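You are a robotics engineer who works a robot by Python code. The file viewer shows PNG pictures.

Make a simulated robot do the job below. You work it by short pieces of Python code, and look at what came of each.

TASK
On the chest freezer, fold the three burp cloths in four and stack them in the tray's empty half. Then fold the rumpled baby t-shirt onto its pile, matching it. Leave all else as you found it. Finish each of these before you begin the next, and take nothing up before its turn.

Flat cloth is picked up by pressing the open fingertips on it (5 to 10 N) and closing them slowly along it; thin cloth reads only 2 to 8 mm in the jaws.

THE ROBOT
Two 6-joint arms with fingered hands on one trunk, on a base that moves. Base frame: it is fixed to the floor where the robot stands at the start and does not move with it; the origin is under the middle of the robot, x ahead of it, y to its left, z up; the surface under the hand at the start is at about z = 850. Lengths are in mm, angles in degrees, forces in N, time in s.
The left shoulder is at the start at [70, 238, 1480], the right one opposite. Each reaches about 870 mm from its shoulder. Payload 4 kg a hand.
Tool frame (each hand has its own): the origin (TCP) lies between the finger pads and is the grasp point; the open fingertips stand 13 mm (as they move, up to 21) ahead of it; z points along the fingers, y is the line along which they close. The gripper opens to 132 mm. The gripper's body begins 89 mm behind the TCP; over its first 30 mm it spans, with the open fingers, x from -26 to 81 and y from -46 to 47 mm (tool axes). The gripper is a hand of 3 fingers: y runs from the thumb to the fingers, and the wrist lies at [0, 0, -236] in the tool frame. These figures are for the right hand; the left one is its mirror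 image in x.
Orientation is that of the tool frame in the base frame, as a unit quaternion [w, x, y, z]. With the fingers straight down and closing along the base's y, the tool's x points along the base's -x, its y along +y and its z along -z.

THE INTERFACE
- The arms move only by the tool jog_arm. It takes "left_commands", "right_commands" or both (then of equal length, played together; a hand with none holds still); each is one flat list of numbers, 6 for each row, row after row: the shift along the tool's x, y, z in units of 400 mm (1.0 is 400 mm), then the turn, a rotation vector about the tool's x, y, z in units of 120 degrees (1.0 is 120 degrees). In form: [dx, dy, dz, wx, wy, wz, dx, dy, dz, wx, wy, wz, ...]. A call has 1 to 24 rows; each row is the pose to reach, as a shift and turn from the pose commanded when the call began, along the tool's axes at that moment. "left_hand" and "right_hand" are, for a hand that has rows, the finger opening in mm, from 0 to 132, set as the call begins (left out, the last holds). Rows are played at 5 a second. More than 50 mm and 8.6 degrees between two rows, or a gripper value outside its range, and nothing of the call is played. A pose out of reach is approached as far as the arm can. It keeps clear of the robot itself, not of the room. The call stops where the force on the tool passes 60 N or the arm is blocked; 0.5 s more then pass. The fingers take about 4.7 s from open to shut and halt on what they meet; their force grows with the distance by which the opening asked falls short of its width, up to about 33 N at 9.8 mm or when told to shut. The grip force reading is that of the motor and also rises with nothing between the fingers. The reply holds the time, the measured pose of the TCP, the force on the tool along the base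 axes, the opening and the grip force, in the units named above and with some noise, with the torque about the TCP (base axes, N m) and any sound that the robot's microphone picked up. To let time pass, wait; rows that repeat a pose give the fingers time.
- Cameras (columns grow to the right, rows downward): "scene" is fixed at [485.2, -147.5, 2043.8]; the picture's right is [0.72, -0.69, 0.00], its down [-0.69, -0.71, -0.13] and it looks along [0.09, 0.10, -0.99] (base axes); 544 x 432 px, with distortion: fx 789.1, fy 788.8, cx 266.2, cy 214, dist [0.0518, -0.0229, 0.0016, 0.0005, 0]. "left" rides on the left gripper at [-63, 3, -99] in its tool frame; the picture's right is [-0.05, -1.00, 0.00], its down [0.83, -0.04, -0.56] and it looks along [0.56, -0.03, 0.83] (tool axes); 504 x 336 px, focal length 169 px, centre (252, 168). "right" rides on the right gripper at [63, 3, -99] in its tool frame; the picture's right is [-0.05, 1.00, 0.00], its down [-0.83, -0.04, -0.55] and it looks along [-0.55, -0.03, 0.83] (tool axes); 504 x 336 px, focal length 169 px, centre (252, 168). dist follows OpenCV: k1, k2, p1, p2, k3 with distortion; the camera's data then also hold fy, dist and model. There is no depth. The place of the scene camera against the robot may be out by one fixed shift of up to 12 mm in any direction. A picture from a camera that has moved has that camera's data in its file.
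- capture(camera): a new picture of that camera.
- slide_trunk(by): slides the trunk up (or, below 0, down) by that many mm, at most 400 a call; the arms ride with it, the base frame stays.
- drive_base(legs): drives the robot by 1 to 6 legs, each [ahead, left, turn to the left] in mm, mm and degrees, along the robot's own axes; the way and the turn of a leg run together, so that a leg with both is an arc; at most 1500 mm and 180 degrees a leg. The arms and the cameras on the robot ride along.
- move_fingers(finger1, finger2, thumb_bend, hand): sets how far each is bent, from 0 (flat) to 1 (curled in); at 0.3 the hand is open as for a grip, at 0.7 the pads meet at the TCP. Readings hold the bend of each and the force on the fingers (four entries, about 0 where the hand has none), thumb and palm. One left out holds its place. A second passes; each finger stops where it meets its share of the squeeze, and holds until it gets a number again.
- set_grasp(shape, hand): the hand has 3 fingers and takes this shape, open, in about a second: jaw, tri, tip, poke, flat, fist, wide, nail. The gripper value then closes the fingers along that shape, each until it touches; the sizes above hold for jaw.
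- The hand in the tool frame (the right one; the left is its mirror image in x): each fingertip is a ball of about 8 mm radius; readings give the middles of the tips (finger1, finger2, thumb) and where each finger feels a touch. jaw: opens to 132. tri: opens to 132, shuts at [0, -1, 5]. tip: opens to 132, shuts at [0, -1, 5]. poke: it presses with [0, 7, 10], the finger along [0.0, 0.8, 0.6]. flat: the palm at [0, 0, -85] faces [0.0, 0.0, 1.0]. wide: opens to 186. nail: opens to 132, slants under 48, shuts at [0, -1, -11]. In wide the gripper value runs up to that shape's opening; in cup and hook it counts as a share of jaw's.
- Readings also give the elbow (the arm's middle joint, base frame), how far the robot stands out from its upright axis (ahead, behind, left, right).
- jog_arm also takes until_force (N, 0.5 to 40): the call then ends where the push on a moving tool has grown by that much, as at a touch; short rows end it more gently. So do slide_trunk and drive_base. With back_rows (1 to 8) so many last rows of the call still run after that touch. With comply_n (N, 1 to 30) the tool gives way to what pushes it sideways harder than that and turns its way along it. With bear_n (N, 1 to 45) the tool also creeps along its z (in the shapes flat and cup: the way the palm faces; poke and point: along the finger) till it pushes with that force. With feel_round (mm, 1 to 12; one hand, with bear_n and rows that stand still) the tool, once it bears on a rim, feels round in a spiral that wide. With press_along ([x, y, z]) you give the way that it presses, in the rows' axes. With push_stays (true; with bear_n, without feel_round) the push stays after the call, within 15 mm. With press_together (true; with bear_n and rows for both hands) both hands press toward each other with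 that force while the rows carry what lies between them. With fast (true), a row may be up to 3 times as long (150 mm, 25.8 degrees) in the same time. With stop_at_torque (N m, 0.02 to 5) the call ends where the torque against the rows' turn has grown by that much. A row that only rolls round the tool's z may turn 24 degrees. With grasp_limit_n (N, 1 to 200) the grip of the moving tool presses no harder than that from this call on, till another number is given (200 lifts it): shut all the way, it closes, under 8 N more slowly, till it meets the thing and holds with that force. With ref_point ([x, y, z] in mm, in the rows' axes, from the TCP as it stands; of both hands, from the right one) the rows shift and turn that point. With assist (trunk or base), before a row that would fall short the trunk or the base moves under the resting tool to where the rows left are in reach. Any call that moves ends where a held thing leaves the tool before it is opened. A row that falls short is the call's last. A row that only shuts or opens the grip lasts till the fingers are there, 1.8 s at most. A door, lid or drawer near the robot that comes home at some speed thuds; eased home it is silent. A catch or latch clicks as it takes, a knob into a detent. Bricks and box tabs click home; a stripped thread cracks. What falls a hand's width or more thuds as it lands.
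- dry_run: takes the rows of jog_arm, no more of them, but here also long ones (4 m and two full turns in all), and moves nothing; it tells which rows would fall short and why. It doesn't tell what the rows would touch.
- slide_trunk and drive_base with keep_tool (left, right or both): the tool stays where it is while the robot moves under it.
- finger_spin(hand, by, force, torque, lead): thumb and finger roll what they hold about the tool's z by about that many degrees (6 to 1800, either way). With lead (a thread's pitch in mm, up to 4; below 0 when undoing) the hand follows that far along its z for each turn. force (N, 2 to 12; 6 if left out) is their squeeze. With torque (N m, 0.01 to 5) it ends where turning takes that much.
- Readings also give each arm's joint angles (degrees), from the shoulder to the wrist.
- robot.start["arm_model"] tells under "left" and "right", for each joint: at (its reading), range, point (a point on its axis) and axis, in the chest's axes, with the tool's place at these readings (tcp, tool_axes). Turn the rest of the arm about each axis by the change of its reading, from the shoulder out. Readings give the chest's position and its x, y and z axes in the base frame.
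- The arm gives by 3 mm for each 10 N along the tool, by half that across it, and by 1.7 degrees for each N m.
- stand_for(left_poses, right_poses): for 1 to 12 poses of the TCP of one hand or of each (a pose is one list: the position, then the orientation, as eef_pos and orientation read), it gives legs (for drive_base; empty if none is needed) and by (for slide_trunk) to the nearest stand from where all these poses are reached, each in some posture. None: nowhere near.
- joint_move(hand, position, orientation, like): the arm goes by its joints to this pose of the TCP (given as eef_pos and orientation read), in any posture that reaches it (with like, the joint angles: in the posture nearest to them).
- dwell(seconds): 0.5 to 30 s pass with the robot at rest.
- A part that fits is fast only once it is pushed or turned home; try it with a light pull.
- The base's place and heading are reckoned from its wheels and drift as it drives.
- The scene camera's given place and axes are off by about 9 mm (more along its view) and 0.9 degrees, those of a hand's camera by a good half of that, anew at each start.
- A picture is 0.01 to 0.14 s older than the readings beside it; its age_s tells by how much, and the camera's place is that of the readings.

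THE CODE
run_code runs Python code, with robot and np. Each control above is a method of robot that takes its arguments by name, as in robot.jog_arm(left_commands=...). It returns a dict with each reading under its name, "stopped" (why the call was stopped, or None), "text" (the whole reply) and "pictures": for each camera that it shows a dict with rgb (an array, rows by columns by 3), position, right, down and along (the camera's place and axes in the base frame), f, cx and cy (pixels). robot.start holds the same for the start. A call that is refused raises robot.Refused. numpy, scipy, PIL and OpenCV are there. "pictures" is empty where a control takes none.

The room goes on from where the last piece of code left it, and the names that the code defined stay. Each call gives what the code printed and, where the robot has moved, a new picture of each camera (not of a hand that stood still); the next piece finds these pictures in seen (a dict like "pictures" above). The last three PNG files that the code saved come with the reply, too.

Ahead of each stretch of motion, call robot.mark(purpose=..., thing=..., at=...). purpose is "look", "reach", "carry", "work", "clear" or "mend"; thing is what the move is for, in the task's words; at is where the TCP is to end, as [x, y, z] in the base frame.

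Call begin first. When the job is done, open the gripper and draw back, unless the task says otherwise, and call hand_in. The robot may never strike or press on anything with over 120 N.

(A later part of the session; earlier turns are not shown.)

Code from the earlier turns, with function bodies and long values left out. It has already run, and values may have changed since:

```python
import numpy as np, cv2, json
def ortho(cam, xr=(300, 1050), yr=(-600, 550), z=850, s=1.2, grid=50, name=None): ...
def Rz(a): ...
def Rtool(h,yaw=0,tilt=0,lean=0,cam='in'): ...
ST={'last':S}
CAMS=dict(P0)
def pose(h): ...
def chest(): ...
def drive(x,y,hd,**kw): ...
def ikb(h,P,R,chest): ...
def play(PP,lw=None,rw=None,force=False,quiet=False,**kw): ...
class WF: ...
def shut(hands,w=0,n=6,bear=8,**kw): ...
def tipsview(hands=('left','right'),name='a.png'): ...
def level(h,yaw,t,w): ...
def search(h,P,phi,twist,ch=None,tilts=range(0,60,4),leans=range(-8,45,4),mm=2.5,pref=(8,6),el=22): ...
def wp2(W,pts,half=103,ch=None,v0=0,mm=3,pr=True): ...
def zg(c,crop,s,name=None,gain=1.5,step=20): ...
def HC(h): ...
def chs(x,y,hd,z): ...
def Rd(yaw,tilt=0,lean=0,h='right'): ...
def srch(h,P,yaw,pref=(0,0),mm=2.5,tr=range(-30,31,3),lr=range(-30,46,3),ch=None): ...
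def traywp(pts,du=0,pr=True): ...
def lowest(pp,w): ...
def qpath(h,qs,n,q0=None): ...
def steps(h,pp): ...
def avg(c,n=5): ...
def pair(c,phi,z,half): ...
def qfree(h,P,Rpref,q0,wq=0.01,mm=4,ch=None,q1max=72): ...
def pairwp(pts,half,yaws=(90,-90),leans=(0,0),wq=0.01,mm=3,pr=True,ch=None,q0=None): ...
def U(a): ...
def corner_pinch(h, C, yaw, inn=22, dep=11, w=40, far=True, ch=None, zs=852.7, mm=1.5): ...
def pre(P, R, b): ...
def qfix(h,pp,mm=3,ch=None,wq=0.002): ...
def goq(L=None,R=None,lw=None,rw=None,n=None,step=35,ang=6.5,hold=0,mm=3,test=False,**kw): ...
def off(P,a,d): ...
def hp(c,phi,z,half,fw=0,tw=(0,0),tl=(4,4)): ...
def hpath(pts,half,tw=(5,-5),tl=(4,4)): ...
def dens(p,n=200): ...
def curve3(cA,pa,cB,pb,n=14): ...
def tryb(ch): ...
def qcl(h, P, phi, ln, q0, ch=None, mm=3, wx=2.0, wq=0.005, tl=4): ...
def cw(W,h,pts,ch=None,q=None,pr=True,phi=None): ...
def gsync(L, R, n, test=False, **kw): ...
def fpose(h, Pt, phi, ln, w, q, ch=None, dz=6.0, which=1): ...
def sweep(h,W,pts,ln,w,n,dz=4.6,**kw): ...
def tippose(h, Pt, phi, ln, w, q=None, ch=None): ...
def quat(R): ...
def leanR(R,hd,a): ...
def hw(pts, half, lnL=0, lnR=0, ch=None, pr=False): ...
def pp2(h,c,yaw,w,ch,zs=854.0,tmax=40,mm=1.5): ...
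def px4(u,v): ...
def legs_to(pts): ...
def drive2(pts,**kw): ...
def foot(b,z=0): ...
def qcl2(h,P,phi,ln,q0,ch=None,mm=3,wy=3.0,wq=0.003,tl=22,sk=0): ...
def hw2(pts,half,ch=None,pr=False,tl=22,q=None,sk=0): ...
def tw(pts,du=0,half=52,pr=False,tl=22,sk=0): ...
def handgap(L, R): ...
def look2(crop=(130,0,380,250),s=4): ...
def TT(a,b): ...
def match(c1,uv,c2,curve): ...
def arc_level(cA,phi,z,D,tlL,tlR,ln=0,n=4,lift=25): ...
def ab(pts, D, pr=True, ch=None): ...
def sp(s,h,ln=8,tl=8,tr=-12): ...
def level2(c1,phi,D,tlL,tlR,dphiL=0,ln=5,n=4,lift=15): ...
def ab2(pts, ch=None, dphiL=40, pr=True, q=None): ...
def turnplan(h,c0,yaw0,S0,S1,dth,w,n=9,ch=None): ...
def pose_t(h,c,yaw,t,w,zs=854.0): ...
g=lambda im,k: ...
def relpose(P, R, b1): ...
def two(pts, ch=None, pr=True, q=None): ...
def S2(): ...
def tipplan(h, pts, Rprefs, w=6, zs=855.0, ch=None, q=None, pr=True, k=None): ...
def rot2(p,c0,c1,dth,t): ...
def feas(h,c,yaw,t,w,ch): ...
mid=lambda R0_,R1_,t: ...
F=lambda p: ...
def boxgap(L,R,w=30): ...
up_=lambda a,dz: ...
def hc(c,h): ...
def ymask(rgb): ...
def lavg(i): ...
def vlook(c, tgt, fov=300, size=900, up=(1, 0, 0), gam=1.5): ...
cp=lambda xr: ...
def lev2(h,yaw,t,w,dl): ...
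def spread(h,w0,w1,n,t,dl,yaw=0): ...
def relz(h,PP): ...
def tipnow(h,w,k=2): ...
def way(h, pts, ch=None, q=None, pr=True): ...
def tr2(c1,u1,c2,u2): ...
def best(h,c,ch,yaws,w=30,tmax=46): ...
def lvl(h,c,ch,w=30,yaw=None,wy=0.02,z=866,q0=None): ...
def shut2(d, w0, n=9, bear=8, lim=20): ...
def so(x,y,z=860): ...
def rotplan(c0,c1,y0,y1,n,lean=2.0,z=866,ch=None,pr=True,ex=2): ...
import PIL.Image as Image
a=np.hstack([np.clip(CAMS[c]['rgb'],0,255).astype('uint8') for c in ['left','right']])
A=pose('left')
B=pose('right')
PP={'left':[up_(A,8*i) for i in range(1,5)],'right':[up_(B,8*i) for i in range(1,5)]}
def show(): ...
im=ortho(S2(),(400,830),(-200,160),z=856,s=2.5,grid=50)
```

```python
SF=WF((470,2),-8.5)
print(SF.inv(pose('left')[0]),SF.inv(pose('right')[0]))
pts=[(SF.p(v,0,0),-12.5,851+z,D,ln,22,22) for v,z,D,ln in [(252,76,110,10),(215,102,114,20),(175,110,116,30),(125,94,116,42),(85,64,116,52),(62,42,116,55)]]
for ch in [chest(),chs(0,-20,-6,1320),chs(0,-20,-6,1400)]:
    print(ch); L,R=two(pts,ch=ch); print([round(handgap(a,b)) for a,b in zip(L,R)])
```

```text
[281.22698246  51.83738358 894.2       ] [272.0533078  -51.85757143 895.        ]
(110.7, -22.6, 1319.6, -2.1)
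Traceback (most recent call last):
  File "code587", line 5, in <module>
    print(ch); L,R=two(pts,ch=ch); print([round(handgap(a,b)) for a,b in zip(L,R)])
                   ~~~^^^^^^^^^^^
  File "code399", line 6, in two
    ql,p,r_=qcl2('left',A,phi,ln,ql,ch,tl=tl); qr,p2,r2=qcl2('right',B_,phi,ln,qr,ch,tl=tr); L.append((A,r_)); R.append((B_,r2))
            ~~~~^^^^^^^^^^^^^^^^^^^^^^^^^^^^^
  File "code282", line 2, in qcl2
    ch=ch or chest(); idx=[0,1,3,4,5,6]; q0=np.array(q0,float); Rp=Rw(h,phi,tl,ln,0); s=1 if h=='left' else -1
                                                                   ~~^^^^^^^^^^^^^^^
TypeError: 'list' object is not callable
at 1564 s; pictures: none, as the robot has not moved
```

```python
import linecache
def Rw(h,phi,tilt,lean,twist=0):
    return Rtool(h,phi,tilt,lean)@Rz(-twist)
for ch in [chest(),chs(0,-20,-6,1320),chs(0,-20,-6,1400)]:
    print(ch); L,R=two(pts,ch=ch); print([round(handgap(a,b)) for a,b in zip(L,R)])
```

```text
(110.7, -22.6, 1319.6, -2.1)
[731.  18. 927.] [38, -10, 0, 66, 15, -97, -4] [ 0.16 -0.37 -0.91] | [707. -89. 927.] [33, -11, 0, 73, 19, -97, 19] [ 0.02  0.49 -0.87]
[695.  26. 953.] [26, -9, 0, 88, 20, -100, -6] [ 0.29 -0.43 -0.86] | [670. -86. 953.] [24, -8, 0, 89, 30, -98, 20] [ 0.05  0.63 -0.77]
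[656.  33. 961.] [13, -7, 0, 105, 27, -94, -10] [ 0.44 -0.48 -0.76] | [631. -81. 961.] [6, -7, 0, 106, 39, -85, 6] [ 0.24  0.77 -0.6 ]
[606.  40. 945.] [-4, -7, 0, 118, 29, -80, -20] [ 0.6  -0.46 -0.65] | [581. -73. 945.] [-8, -7, 0, 114, 46, -74, -11] [ 0.32  0.82 -0.48]
[567.  46. 915.] [-19, -7, 0, 121, 35, -62, -33] [ 0.72 -0.43 -0.55] | [542. -67. 915.] [-19, -7, 0, 113, 57, -62, -36] [ 0.39  0.85 -0.36]
[544.  49. 893.] [-25, -7, 0, 120, 39, -54, -40] [ 0.75 -0.41 -0.52] | [519. -64. 893.] [-24, -7, 0, 110, 64, -57, -49] [ 0.41  0.86 -0.32]
[41, 67, 73, 75, 76, 77]
(np.float64(6.364940130356949), np.float64(-20.668982164912983), 1320, -6)
[731.  18. 927.] [59, -3, 0, 28, 21, -75, -10] [ 0.24 -0.35 -0.9 ] | [707. -89. 927.] [58, -15, 0, 28, 10, -70, 14] [ 0.19  0.38 -0.91]
[695.  26. 953.] [42, -3, 0, 63, 22, -88, -6] [ 0.31 -0.38 -0.87] | [670. -85. 953.] [47, -14, 0, 52, 16, -85, 14] [ 0.12  0.48 -0.87]
[656.  33. 961.] [27, -3, 0, 86, 23, -87, -8] [ 0.46 -0.38 -0.8 ] | [631. -81. 961.] [35, -11, 0, 70, 31, -88, 12] [ 0.11  0.67 -0.73]
[606.  40. 945.] [10, -2, 0, 103, 25, -76, -13] [ 0.62 -0.37 -0.69] | [581. -73. 945.] [21, -7, 0, 80, 48, -83, 2] [ 0.13  0.84 -0.53]
[567.  46. 915.] [-4, -1, 0, 108, 31, -59, -23] [ 0.73 -0.37 -0.57] | [542. -68. 915.] [4, -7, 0, 87, 64, -65, -42] [ 0.33  0.9  -0.29]
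[544.  49. 893.] [-10, -1, 0, 108, 35, -52, -28] [ 0.76 -0.37 -0.53] | [519. -64. 893.] [0, -7, 0, 87, 67, -62, -51] [ 0.35  0.9  -0.26]
[25, 44, 70, 75, 79, 79]
(np.float64(6.364940130356949), np.float64(-20.668982164912983), 1400, -6)
[731.  18. 927.] [51, -4, 0, 28, 19, -59, -15] [ 0.37 -0.3  -0.88] | [707. -89. 927.] [49, -15, 0, 28, 10, -52, 6] [ 0.34  0.41 -0.85]
[695.  26. 953.] [41, -2, 0, 50, 23, -75, -12] [ 0.32 -0.38 -0.87] | [670. -85. 953.] [46, -14, 0, 40, 15, -71, 10] [ 0.16  0.46 -0.88]
[656.  33. 961.] [24, -2, 0, 76, 24, -75, -13] [ 0.46 -0.38 -0.8 ] | [631. -81. 961.] [33, -11, 0, 59, 30, -76, 4] [ 0.14  0.66 -0.74]
[606.  40. 945.] [8, -2, 0, 91, 28, -63, -20] [ 0.62 -0.37 -0.69] | [581. -73. 945.] [15, -7, 0, 72, 55, -64, -27] [ 0.28  0.85 -0.45]
[567.  46. 915.] [-4, -1, 0, 94, 37, -47, -33] [ 0.73 -0.37 -0.57] | [542. -68. 915.] [5, -7, 0, 73, 69, -55, -58] [ 0.39  0.87 -0.31]
[544.  49. 893.] [-9, -1, 0, 93, 44, -41, -41] [ 0.76 -0.37 -0.53] | [519. -64. 893.] [1, -7, 0, 71, 75, -53, -70] [ 0.41  0.87 -0.28]
[23, 41, 69, 75, 77, 77]
at 1564 s; pictures: none, as the robot has not moved
```

```python
A,B=pair(SF.p(62,0,0),-12.5,893,58)
ql=np.array([0,0,0,100,30,-60,-20.]);qr=ql.copy()
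for ch in [chest(),chs(108,-22,-2,1420),chs(0,-20,-6,1320),chs(0,-20,0,1320),chs(0,-20,6,1320),chs(0,-20,0,1400),chs(0,-20,0,1480),chs(50,-20,0,1400),chs(0,20,-6,1400)]:
    o=[]
    for h,P,q0 in (('left',A,ql),('right',B,qr)):
        Rd=Rtool(h,-12.5,20,50)
        q,p,r_,e=qfree(h,P,Rd,q0,ch=ch)
        R0_=Rtool(h,-12.5,20,0); hem=R0_.T@np.r_[U(77.5)[:2],0]
        o.append((round(e),round(np.linalg.norm(p-P)),(Rz(12.5)@r_[:,2]).round(2).tolist(),(Rz(12.5)@r_@hem).round(2).tolist(),q.round().astype(int).tolist()))
    print(np.round(ch)); print('  ',o[0]); print('  ',o[1])
```

```text
[ 111.  -23. 1320.   -2.]
   (6, 0, [0.7, -0.43, -0.57], [0.07, 1.0, -0.07], [-23, -6, 0, 121, 37, -60, -34])
   (40, 0, [0.35, 0.86, -0.37], [-0.49, 0.77, 0.42], [-22, -6, 0, 111, 60, -62, -41])
[ 114.  -22. 1420.   -2.]
   (3, 0, [0.7, -0.39, -0.59], [0.04, 1.0, -0.04], [-22, -6, 0, 103, 42, -46, -46])
   (36, 0, [0.4, 0.82, -0.4], [-0.44, 0.81, 0.38], [-20, -6, 0, 92, 68, -50, -57])
[   6.  -21. 1320.   -6.]
   (0, 0, [0.72, -0.34, -0.6], [0.0, 1.0, -0.0], [-8, -3, 0, 110, 28, -58, -23])
   (47, 1, [0.29, 0.92, -0.28], [-0.55, 0.69, 0.47], [2, -6, 0, 85, 68, -66, -47])
[   6.  -20. 1320.    0.]
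   (7, 0, [0.7, -0.45, -0.56], [0.08, 0.99, -0.08], [-2, -6, 0, 102, 36, -62, -33])
   (33, 0, [0.41, 0.8, -0.44], [-0.42, 0.84, 0.35], [-7, -6, 0, 101, 49, -58, -30])
[   6.  -19. 1320.    6.]
   (19, 0, [0.65, -0.62, -0.44], [0.23, 0.95, -0.22], [5, -6, 0, 88, 54, -67, -48])
   (24, 0, [0.51, 0.68, -0.52], [-0.31, 0.92, 0.24], [-13, -6, 0, 111, 34, -53, -16])
[   6.  -20. 1400.    0.]
   (4, 0, [0.7, -0.41, -0.58], [0.05, 1.0, -0.05], [-2, -6, 0, 88, 39, -51, -42])
   (31, 0, [0.45, 0.77, -0.46], [-0.39, 0.86, 0.32], [-6, -6, 0, 87, 55, -48, -42])
[   6.  -20. 1480.    0.]
   (2, 0, [0.7, -0.37, -0.61], [0.02, 1.0, -0.02], [1, -6, 0, 70, 46, -38, -53])
   (27, 0, [0.48, 0.73, -0.49], [-0.35, 0.89, 0.29], [-2, -6, 0, 68, 66, -38, -58])
[  56.  -20. 1400.    0.]
   (6, 0, [0.7, -0.43, -0.57], [0.07, 1.0, -0.07], [-11, -6, 0, 96, 42, -52, -44])
   (32, 0, [0.43, 0.78, -0.44], [-0.4, 0.85, 0.34], [-14, -6, 0, 94, 58, -49, -45])
[   6.   19. 1400.   -6.]
   (4, 0, [0.7, -0.41, -0.58], [0.06, 1.0, -0.05], [-6, -6, 0, 92, 36, -47, -36])
   (30, 0, [0.47, 0.76, -0.44], [-0.38, 0.87, 0.32], [-3, -6, 0, 82, 58, -51, -48])
at 1564 s; pictures: none, as the robot has not moved
```

```python
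pts=[((746,-34),-11.5,922,108,6,21,21),((748,-27),-9,948,112,14,22,22),((742,-22),-7,972,114,22,22,22)]
L,R=two(pts); print([round(handgap(a,b)) for a,b in zip(L,R)])
PP=gsync(L,R,9,test=True)
r=play(PP)
for c in ['scene','left','right']: avg(c,3)
show()
im=ortho(S2(),(450,880),(-200,160),z=856,s=2.2,grid=50)
Image.fromarray(g(im,0.7)).save('c.png')
```

```text
[757.  19. 922.] [48, -9, 0, 49, 15, -93, -3] [ 0.1  -0.36 -0.93] | [735. -87. 922.] [40, -12, 0, 62, 12, -93, 18] [ 0.04  0.4  -0.92]
[757.  28. 948.] [40, -8, 0, 67, 16, -94, -2] [ 0.22 -0.37 -0.9 ] | [739. -82. 948.] [38, -12, 0, 69, 16, -94, 14] [ 0.11  0.47 -0.88]
[749.  35. 972.] [33, -9, 0, 82, 15, -94, -2] [ 0.35 -0.37 -0.86] | [735. -79. 972.] [34, -11, 0, 77, 21, -94, 11] [ 0.18  0.54 -0.82]
[26, 40, 53]
dist [105, 106, 107, 109, 111, 112, 113, 114, 114] (np.float64(11.5), np.float64(3.4)) (np.float64(11.1), np.float64(2.9)) low 884 884
NOTE ["left joints allow a turn about the tool's z of: [170.0, -170.0]", "right joints allow a turn about the tool's z of: [160.0, -180.0]"]
t 1566.4 stopped None
  left [748.9, 34.8, 972.1] F [0.0, -0.5, 0.4] w 0.0 gf 19.9 q [32.4, -9.3, 0.0, 82.8, 14.8, -94.2, -2.0]
  right [734.9, -79.1, 972.1] F [0.3, 0.0, -1.3] w 0.2 gf 20.2 q [34.2, -10.9, 0.0, 77.9, 21.3, -94.7, 11.3]
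at 1567 s; pictures: scene, right, left, a.png, b.png, c.png
```

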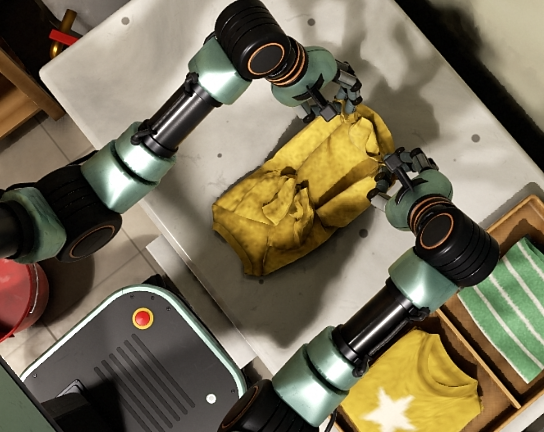

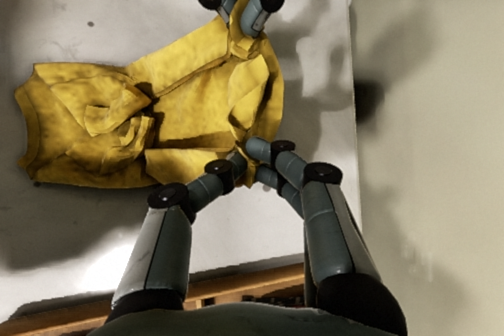

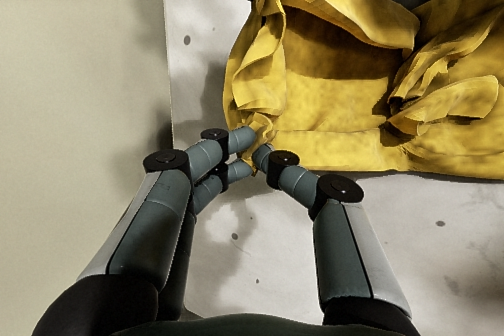

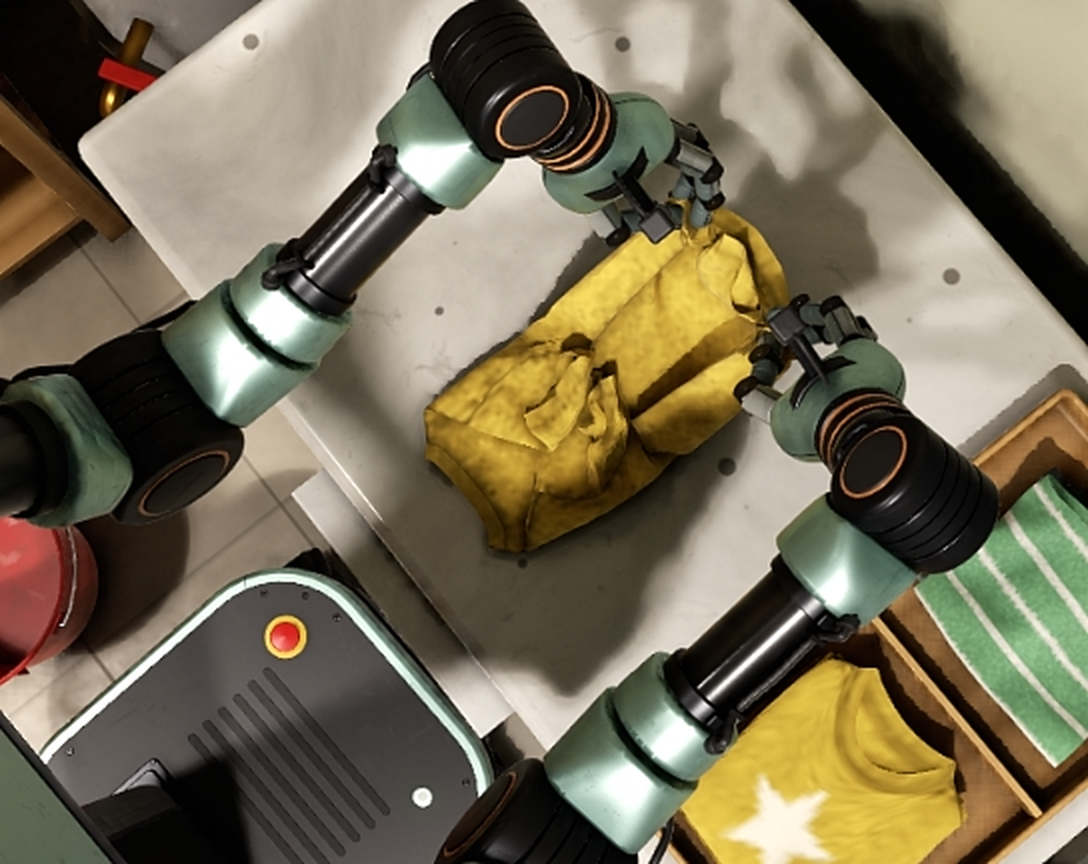

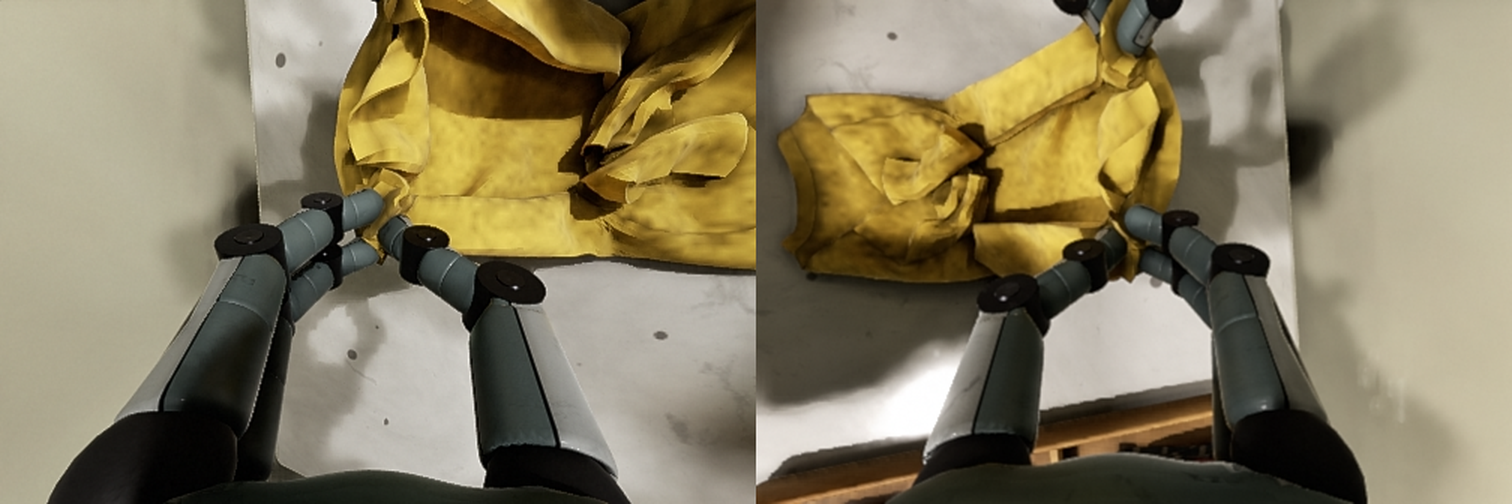

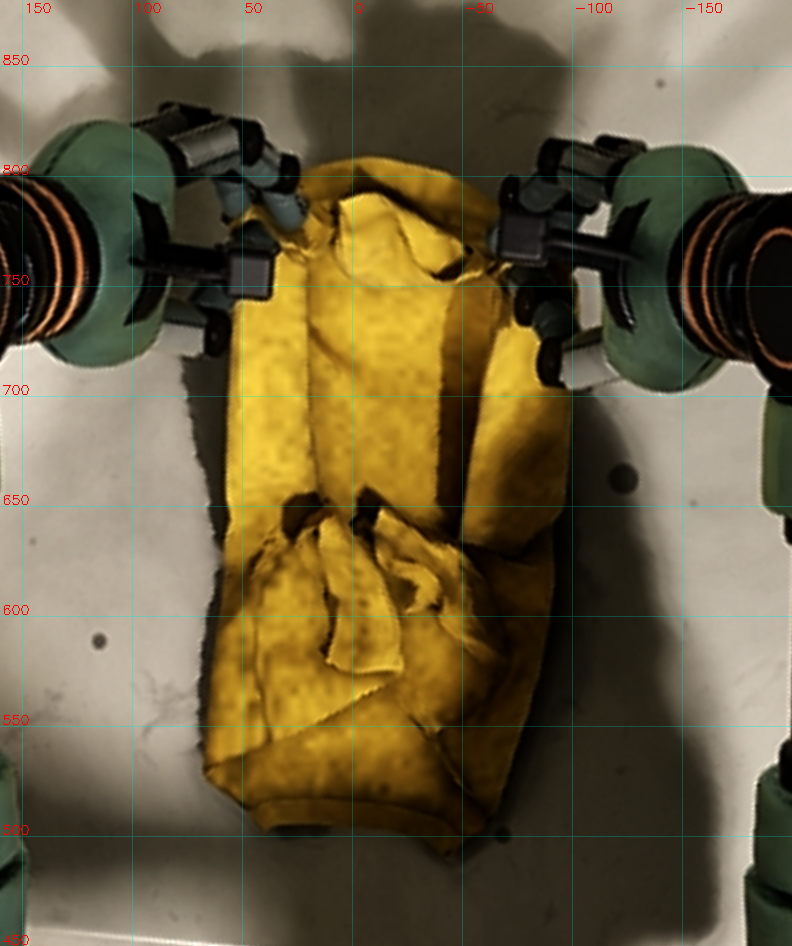

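```python
pts=[((718,-20),-7.5,976,115,32,22,22),((690,-17),-8,974,116,42,22,22),((660,-14),-8.5,966,116,50,22,22)]
L,R=two(pts); print([round(handgap(a,b)) for a,b in zip(L,R)])
for ch in [chs(0,-20,4,1320),chs(0,-20,4,1400)]:
    for cc,z,ln in [((660,-14),966,50),((560,-4),895,55)]:
        o=[]
        for h,P in zip(('left','right'),pair(cc,-8.5,z,58)):
            Rd=Rtool(h,-8.5,20,ln); q,p,r_,e=qfree(h,P,Rd,ql,ch=ch); o.append((round(e),round(np.linalg.norm(p-P)),q.round().astype(int).tolist(),(Rz(8.5)@r_[:,2]).round(2).tolist()))
        print(ch[2],cc,o)
```

```text
[726.  37. 976.] [23, -8, 0, 94, 20, -89, -6] [ 0.46 -0.43 -0.78] | [711. -77. 976.] [26, -9, 0, 87, 31, -91, 8] [ 0.23  0.66 -0.72]
[698.  40. 974.] [12, -7, 0, 105, 25, -80, -13] [ 0.59 -0.46 -0.66] | [682. -75. 974.] [12, -7, 0, 98, 42, -77, -8] [ 0.37  0.77 -0.53]
[669.  43. 966.] [1, -7, 0, 112, 28, -71, -21] [ 0.69 -0.45 -0.57] | [651. -72. 966.] [2, -7, 0, 104, 48, -68, -23] [ 0.44  0.8  -0.41]
[69, 73, 74]
1320 (660, -14) [(14, 0, [28, -8, 0, 76, 37, -70, -30], [0.6, -0.56, -0.57]), (17, 0, [13, -6, 0, 96, 26, -63, -9], [0.58, 0.6, -0.55])]
1320 (560, -4) [(15, 0, [4, -6, 0, 90, 50, -59, -46], [0.69, -0.58, -0.43]), (23, 0, [-7, -6, 0, 103, 41, -50, -28], [0.57, 0.68, -0.45])]
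1400 (660, -14) [(13, 0, [26, -8, 0, 64, 40, -58, -39], [0.62, -0.53, -0.57]), (16, 0, [11, -6, 0, 85, 29, -50, -15], [0.59, 0.58, -0.56])]
1400 (560, -4) [(13, 0, [5, -6, 0, 75, 56, -49, -58], [0.71, -0.54, -0.46]), (21, 0, [-6, -6, 0, 88, 48, -38, -40], [0.6, 0.65, -0.47])]
at 1567 s; pictures: none, as the robot has not moved
```

```python
pts=[((715,-20),-7.5,977,115,30,22,22),((686,-17),-8,975,116,38,22,22)]
L,R=two(pts,pr=False)
PP=gsync(L,R,7,test=True)
r=play(PP)
for c in ['scene','left','right']: avg(c,3)
show()
im=ortho(S2(),(450,880),(-200,160),z=856,s=2.2,grid=50)
Image.fromarray(g(im,0.7)).save('c.png')
```

```text
dist [115, 115, 115, 115, 115, 116, 116] (np.float64(9.8), np.float64(3.3)) (np.float64(10.2), np.float64(6.0)) low 958 957
NOTE ["left joints allow a turn about the tool's z of: [160.0, -180.0]", "right joints allow a turn about the tool's z of: [170.0, -160.0]"]
t 1568.6 stopped None
  left [693.8, 40.1, 975.4] F [0.3, -0.5, 0.4] w 0.0 gf 20.5 q [13.9, -7.0, 0.0, 104.8, 24.5, -85.6, -10.4]
  right [678.5, -74.5, 974.9] F [0.2, 1.0, -0.7] w 0.0 gf 20.0 q [13.4, -6.6, 0.0, 99.0, 40.6, -81.6, -3.3]
at 1569 s; pictures: scene, right, left, a.png, b.png, c.png
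```

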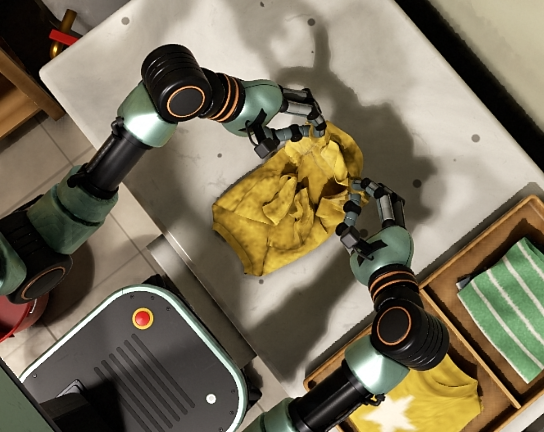

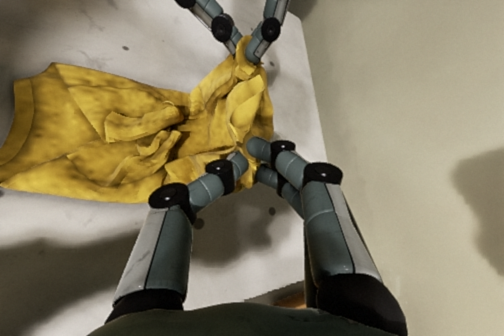

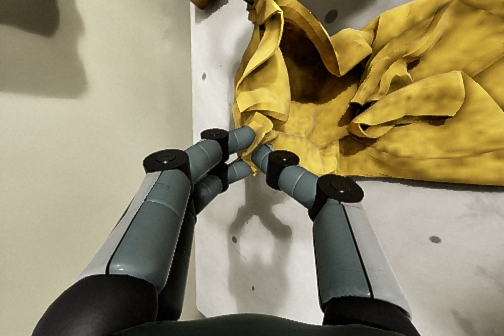

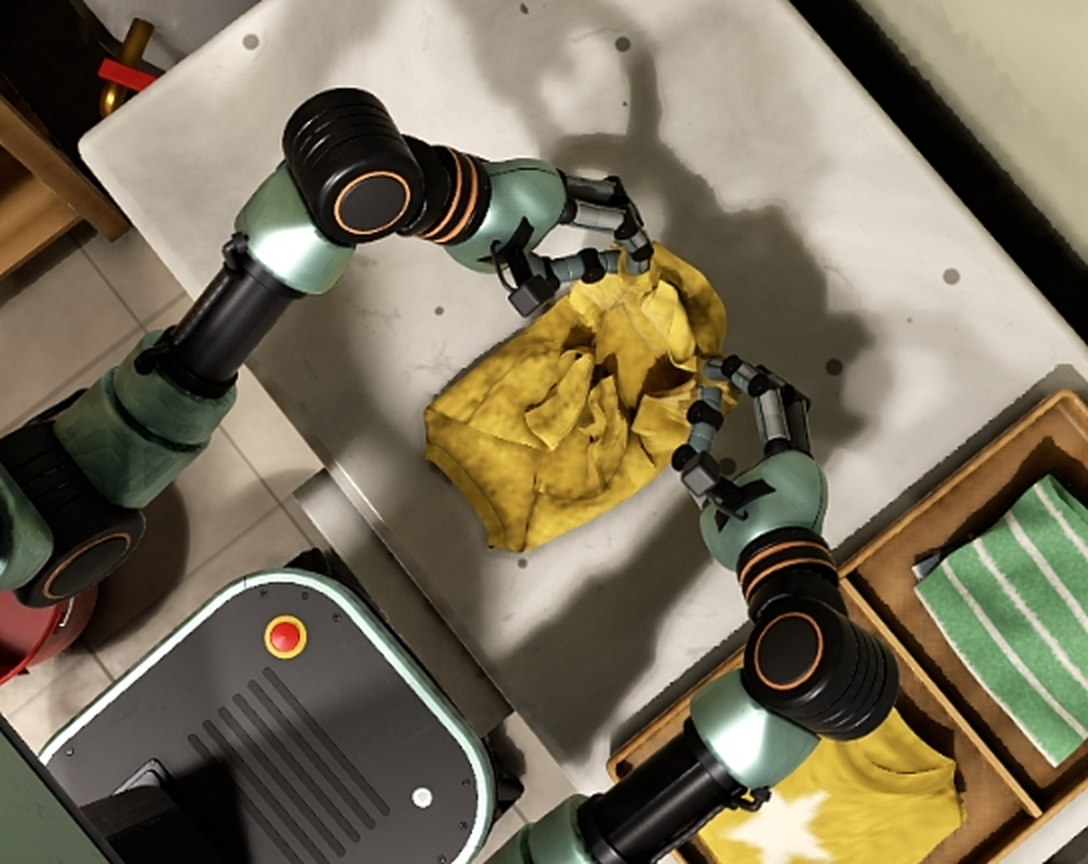

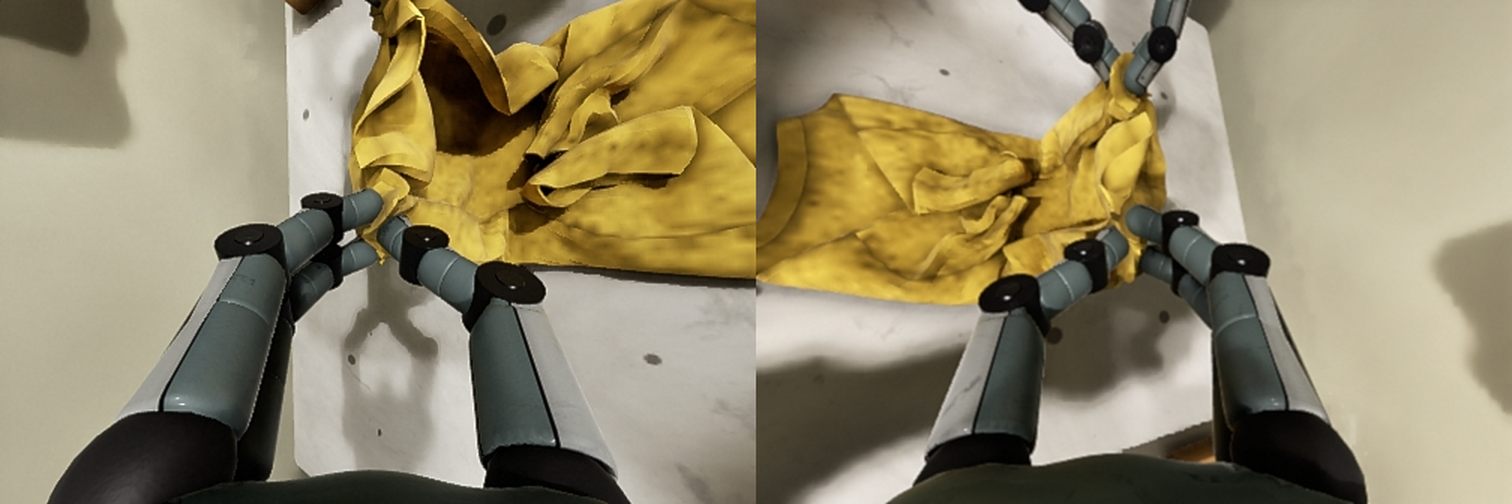

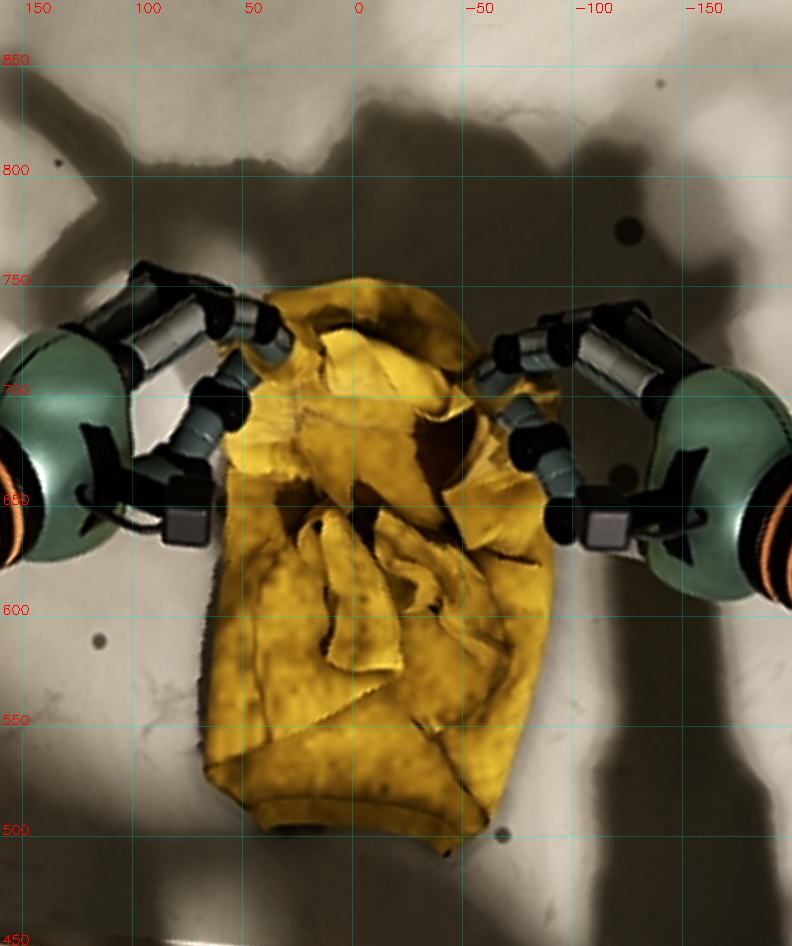

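```python
for st in [(0,-20,4),(20,-20,4),(10,-20,2),(0,-20,0),(40,-20,3)]:
    ch=chs(*st,1320)
    print(st,[(round(ikb(h,*pose(h),ch)[0],1),ikb(h,*pose(h),ch)[1].round().astype(int).tolist()) for h in ('left','right')])
# the later pinch at the shoulders
for st in [(0,-20,4),(0,-20,0),(-40,-20,2)]:
    for cz in (1320,1400):
        ch=chs(*st,cz)
        print(st,cz,lvl('left',(545,48),ch,46,-8),lvl('right',(530,-50),ch,46,-8),[ (pp2(h,c,-8,46,ch,tmax=50) or (0,0,None))[2] for h,c in (('left',(545,48)),('right',(530,-50)))])
```

```text
(0, -20, 4) [(2.9, [36, -12, 0, 68, 24, -74, -17]), (15.5, [28, 3, 0, 78, 49, -73, -4])]
(20, -20, 4) [(1.1, [32, -12, 0, 75, 23, -77, -17]), (14.5, [24, 3, 0, 83, 48, -74, -2])]
(10, -20, 2) [(4.0, [33, -10, 0, 75, 24, -76, -16]), (12.7, [28, 1, 0, 78, 47, -74, -5])]
(0, -20, 0) [(6.8, [34, -7, 0, 74, 26, -76, -14]), (11.0, [31, -2, 0, 72, 45, -73, -7])]
(40, -20, 3) [(0.4, [28, -12, 0, 82, 22, -80, -16]), (12.3, [21, 2, 0, 88, 47, -75, -2])]
(0, -20, 4) 1320 (26, -43) (24, 40) [34, 34]
(0, -20, 4) 1400 (26, -18) (21, 44) [30, 32]
(0, -20, 0) 1320 (21, -42) (30, 45) [26, 44]
(0, -20, 0) 1400 (17, -46) (24, 46) [24, 40]
(-40, -20, 2) 1320 (18, -27) (19, 48) [22, 34]
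(-40, -20, 2) 1400 (10, -36) (14, 42) [18, 32]
at 1569 s; pictures: none, as the robot has not moved
```

```python
ch=chs(-25,-22,3,1320)
print([(round(ikb(h,*pose(h),ch)[0],1),ikb(h,*pose(h),ch)[1].round().astype(int).tolist()) for h in ('left','right')])
r=drive(-25,-22,3,keep_tool='both')
print([l for l in r['text'].split('\n') if not l.startswith(('time_s','left_','right_'))])
for c in ['scene','left','right']: avg(c,3)
show()
```

```text
[(6.2, [41, -9, 0, 61, 26, -71, -18]), (15.4, [34, 2, 0, 68, 48, -71, -7])]
t 1572.4 stopped None
  left [696.4, 39.5, 974.8] F [0.1, -0.2, 0.5] w 0.0 gf 20.5 q [41.5, -9.6, 0.0, 61.0, 25.6, -71.2, -17.3]
  right [680.9, -75.4, 974.4] F [0.1, 0.5, -0.5] w 0.0 gf 20.1 q [33.9, 1.7, 0.0, 68.7, 48.1, -71.0, -7.2]
[-26.9, -22.8, 2.7] [-20.2, -22.9, 1319.6]
['trunk travel left (down, up): [-766.0, 174.0]', 'robot x, y, heading: [-26.9, -22.8, 2.7]', 'stands out: [760.0, 270.0, 300.0, 310.0]', 'chest position: [-20.2, -22.9, 1319.6]', 'chest axes: [[0.9985, 0.0541, -0.0038], [-0.0541, 0.9985, 0.0003], [0.0038, -0.0001, 1.0]]']
at 1573 s; pictures: scene, a.png, b.png
```

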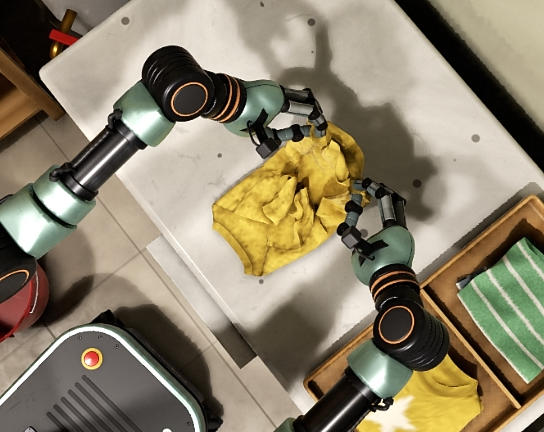

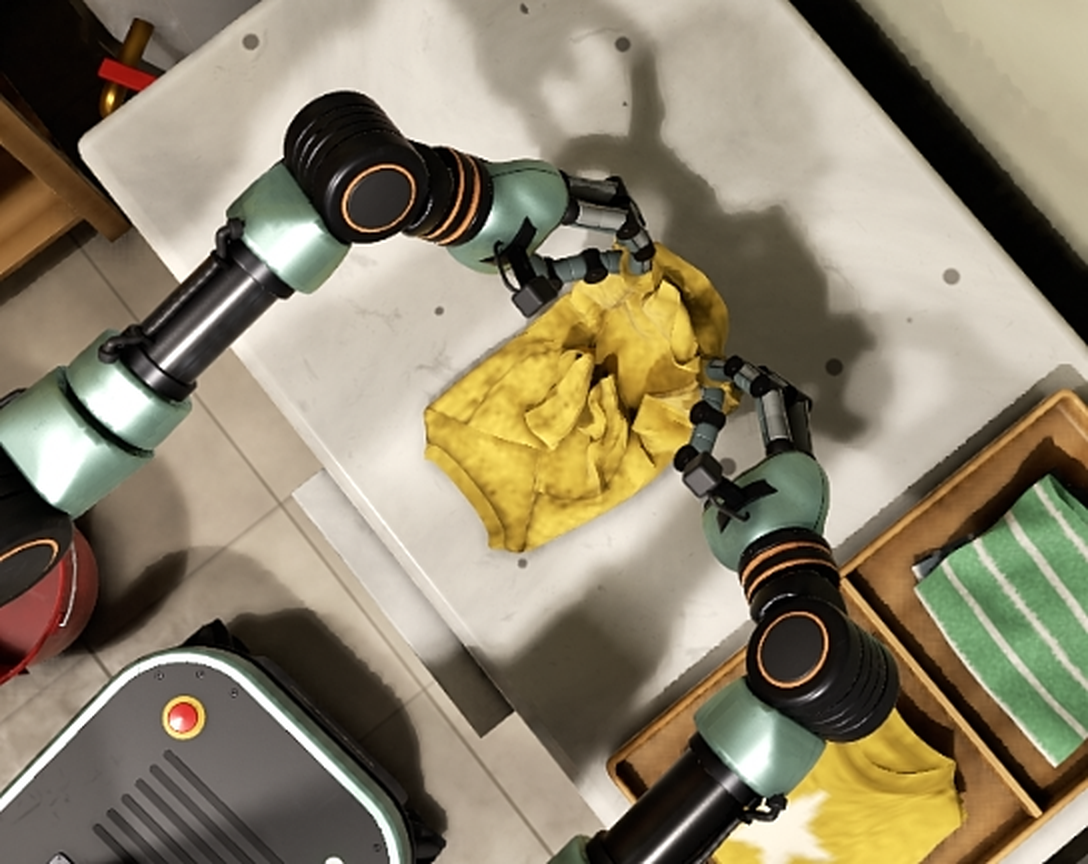

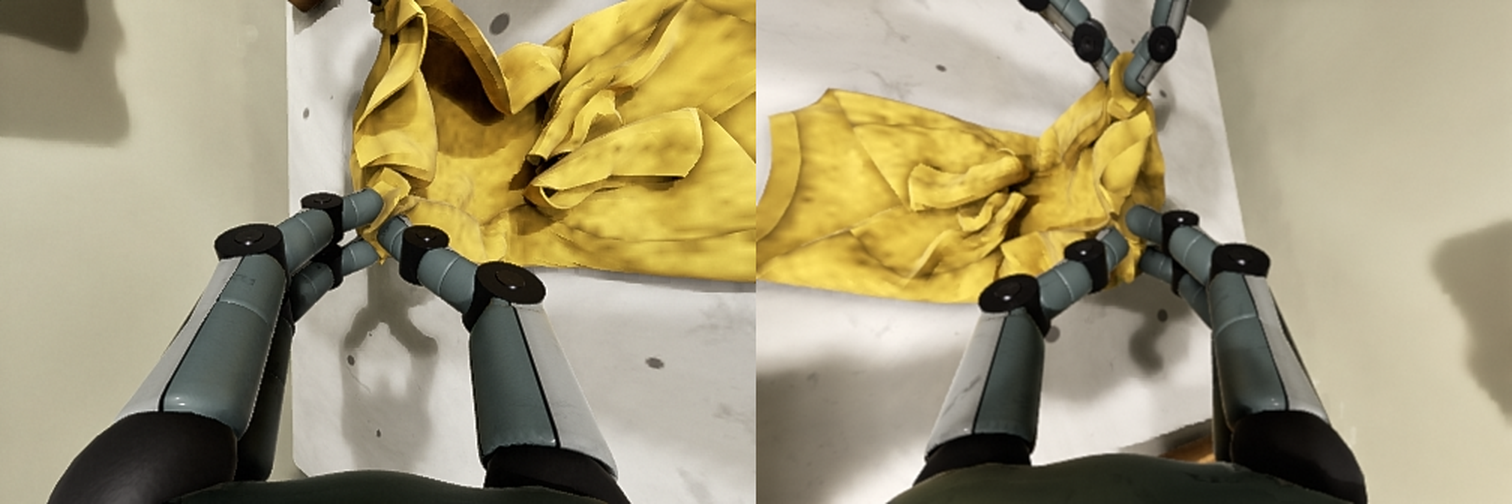

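```python
print(ST['last']['time_s'],pose('left')[0],pose('right')[0],chest())
pts=[((655,-14),-8.5,968,116,48,22,22),((620,-10),-8.5,950,116,55,22,22),((590,-7),-8.5,926,116,58,22,22)]
L,R=two(pts); print([round(handgap(a,b)) for a,b in zip(L,R)])
L2,R2=two([((568,-5),-9,905,116,60,22,22),((552,-3),-9,890,116,60,22,22)])
```

```text
1572.4 [696.4  39.5 974.8] [680.9 -75.4 974.4] (-20.2, -22.9, 1319.6, 2.7)
[664.  43. 968.] [29, -9, 0, 76, 28, -67, -23] [ 0.65 -0.45 -0.61] | [646. -71. 968.] [19, -7, 0, 89, 26, -64, -7] [ 0.55  0.6  -0.57]
[629.  47. 950.] [19, -7, 0, 83, 40, -61, -35] [ 0.71 -0.51 -0.49] | [611. -67. 950.] [9, -7, 0, 95, 35, -55, -19] [ 0.6   0.66 -0.45]
[599.  50. 926.] [11, -7, 0, 87, 43, -56, -41] [ 0.74 -0.51 -0.45] | [581. -65. 926.] [2, -7, 0, 96, 41, -49, -29] [ 0.61  0.68 -0.41]
[69, 71, 71]
[577.  52. 905.] [6, -7, 0, 89, 46, -52, -46] [ 0.77 -0.48 -0.42] | [559. -62. 905.] [-2, -7, 0, 96, 46, -46, -36] [ 0.61  0.7  -0.38]
[561.  54. 890.] [3, -7, 0, 90, 46, -50, -48] [ 0.77 -0.47 -0.43] | [543. -60. 890.] [-5, -7, 0, 96, 49, -44, -40] [ 0.6   0.71 -0.37]
at 1573 s; pictures: none, as the robot has not moved
```

```python
robot.mark(purpose='work',thing="baby t-shirt: fold the hem up onto the shoulders",at=[561,54,890])
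PP=gsync(L,R,9,test=True)
r=play(PP)
for c in ['scene','left','right']: avg(c,3)
show()
im=ortho(S2(),(430,760),(-160,160),z=870,s=2.8,grid=50)
Image.fromarray(g(im,0.8)).save('c.png')
```

```text
dist [116, 116, 116, 116, 116, 116, 116, 116, 116] (np.float64(16.0), np.float64(3.9)) (np.float64(16.0), np.float64(7.2)) low 907 908
NOTE ["left joints allow a turn about the tool's z of: [130.0, -210.0]", "right joints allow a turn about the tool's z of: [200.0, -140.0]"]
t 1574.9 stopped None
  left [597.6, 50.7, 926.1] F [0.5, -0.4, 0.8] w 0.0 gf 20.1 q [11.2, -7.2, 0.0, 87.8, 42.6, -57.1, -40.7]
  right [581.1, -64.4, 926.1] F [0.0, 0.4, -0.1] w 0.0 gf 19.7 q [2.0, -6.5, 0.0, 97.3, 40.3, -49.2, -27.8]
at 1575 s; pictures: scene, right, left, a.png, b.png, c.png
```

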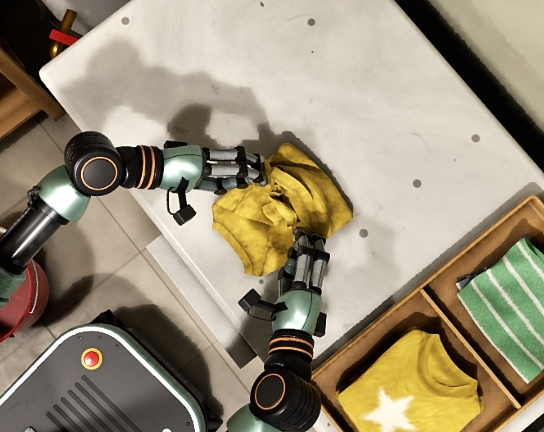

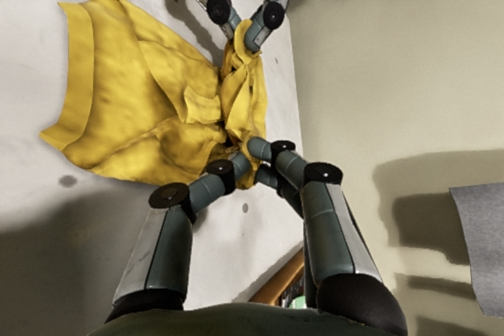

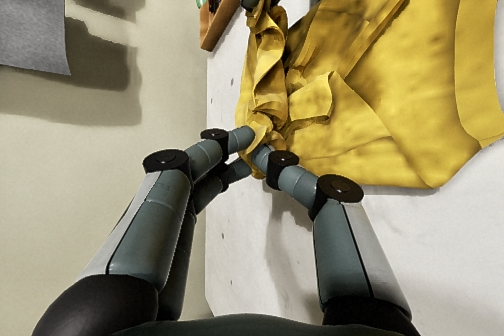

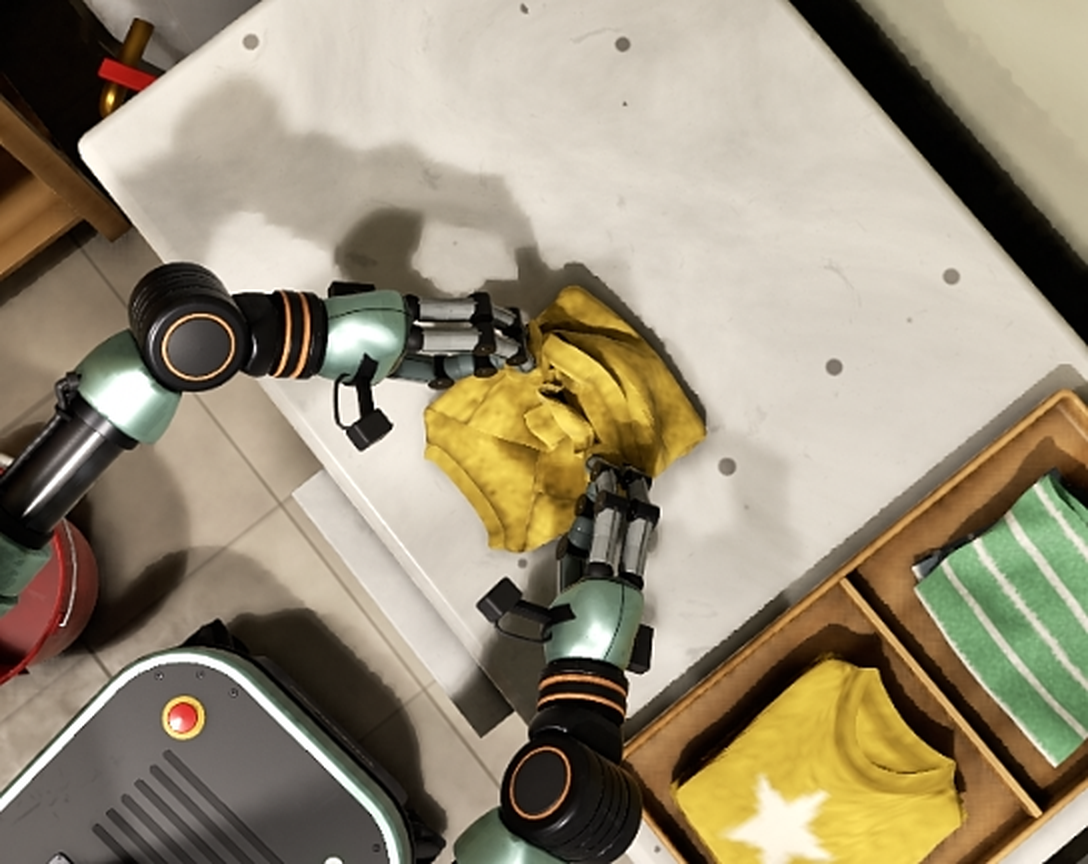

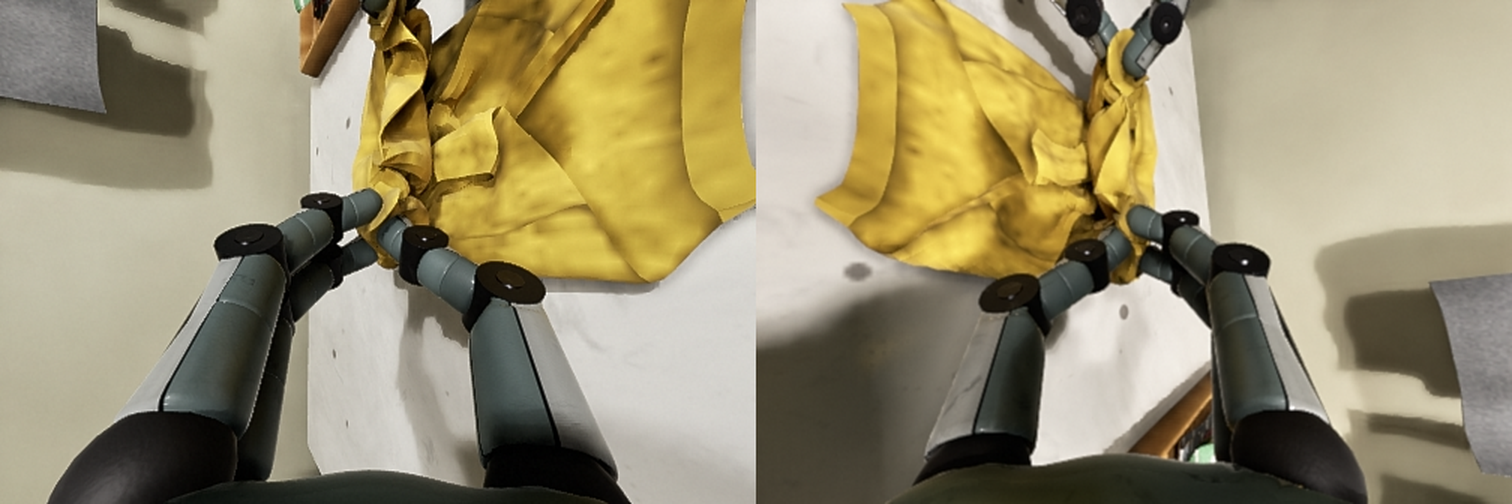

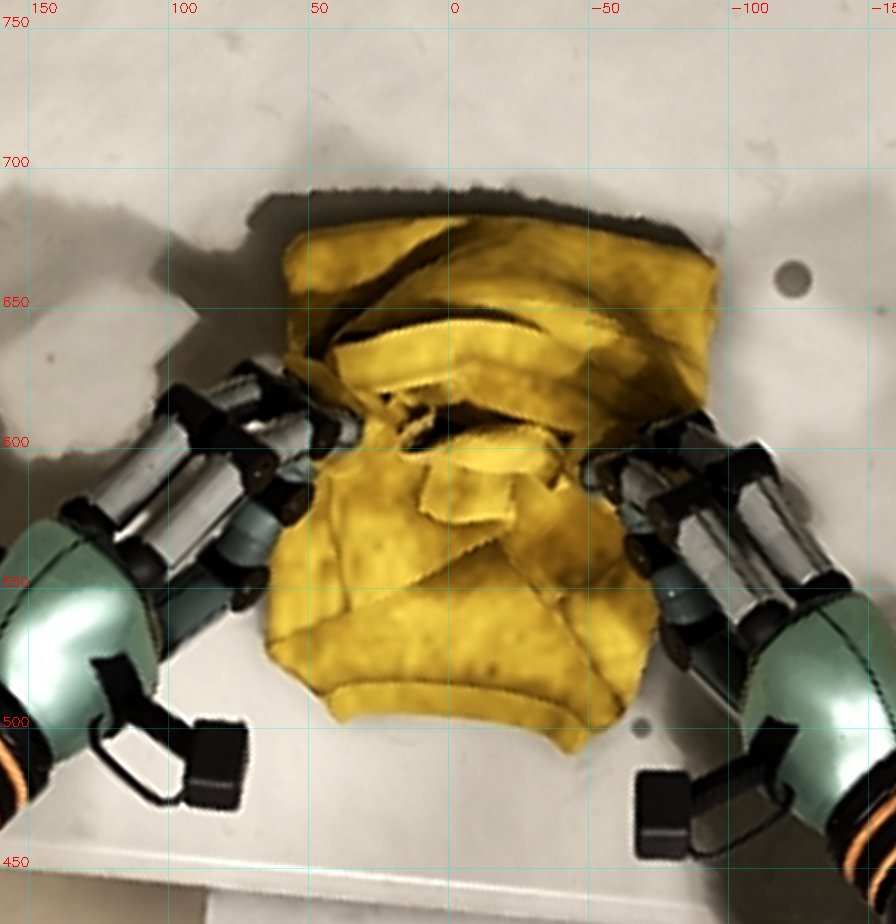

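```python
L,R=two([((578,-6),-8.5,918,130,60,22,22)],pr=False)
PP=gsync(L,R,5,test=True)
for h in PP: PP[h]+=[PP[h][-1]]*2
r=play(PP)
for c in ['scene','left','right']: avg(c,3)
def show2(xr=(430,760),yr=(-160,160),z=870,s=2.8):
    im=ortho(S2(),xr,yr,z=z,s=s,grid=50)
    Image.fromarray(g(im,0.8)).save('a.png')
    a=np.hstack([np.clip(CAMS[c]['rgb'],0,255).astype('uint8') for c in ['left','right']])
    Image.fromarray(a).resize((a.shape[1]*3//2,a.shape[0]*3//2),Image.LANCZOS).save('b.png')
show2()
```

```text
dist [118, 121, 125, 128, 130] (np.float64(3.7), np.float64(0.9)) (np.float64(4.0), np.float64(0.7)) low 899 899
NOTE ["left joints allow a turn about the tool's z of: [130.0, -210.0]", "right joints allow a turn about the tool's z of: [200.0, -140.0]"]
t 1576.8 stopped None
  left [587.9, 58.4, 918.5] F [0.2, -0.2, 0.9] w 0.0 gf 20.0 q [7.4, -7.2, 0.0, 90.0, 43.5, -52.8, -43.3]
  right [568.0, -69.6, 918.4] F [0.0, 0.4, -0.4] w 0.0 gf 20.1 q [-1.6, -6.7, 0.0, 98.7, 41.8, -45.7, -31.6]
at 1577 s; pictures: scene, right, left, a.png, b.png
```

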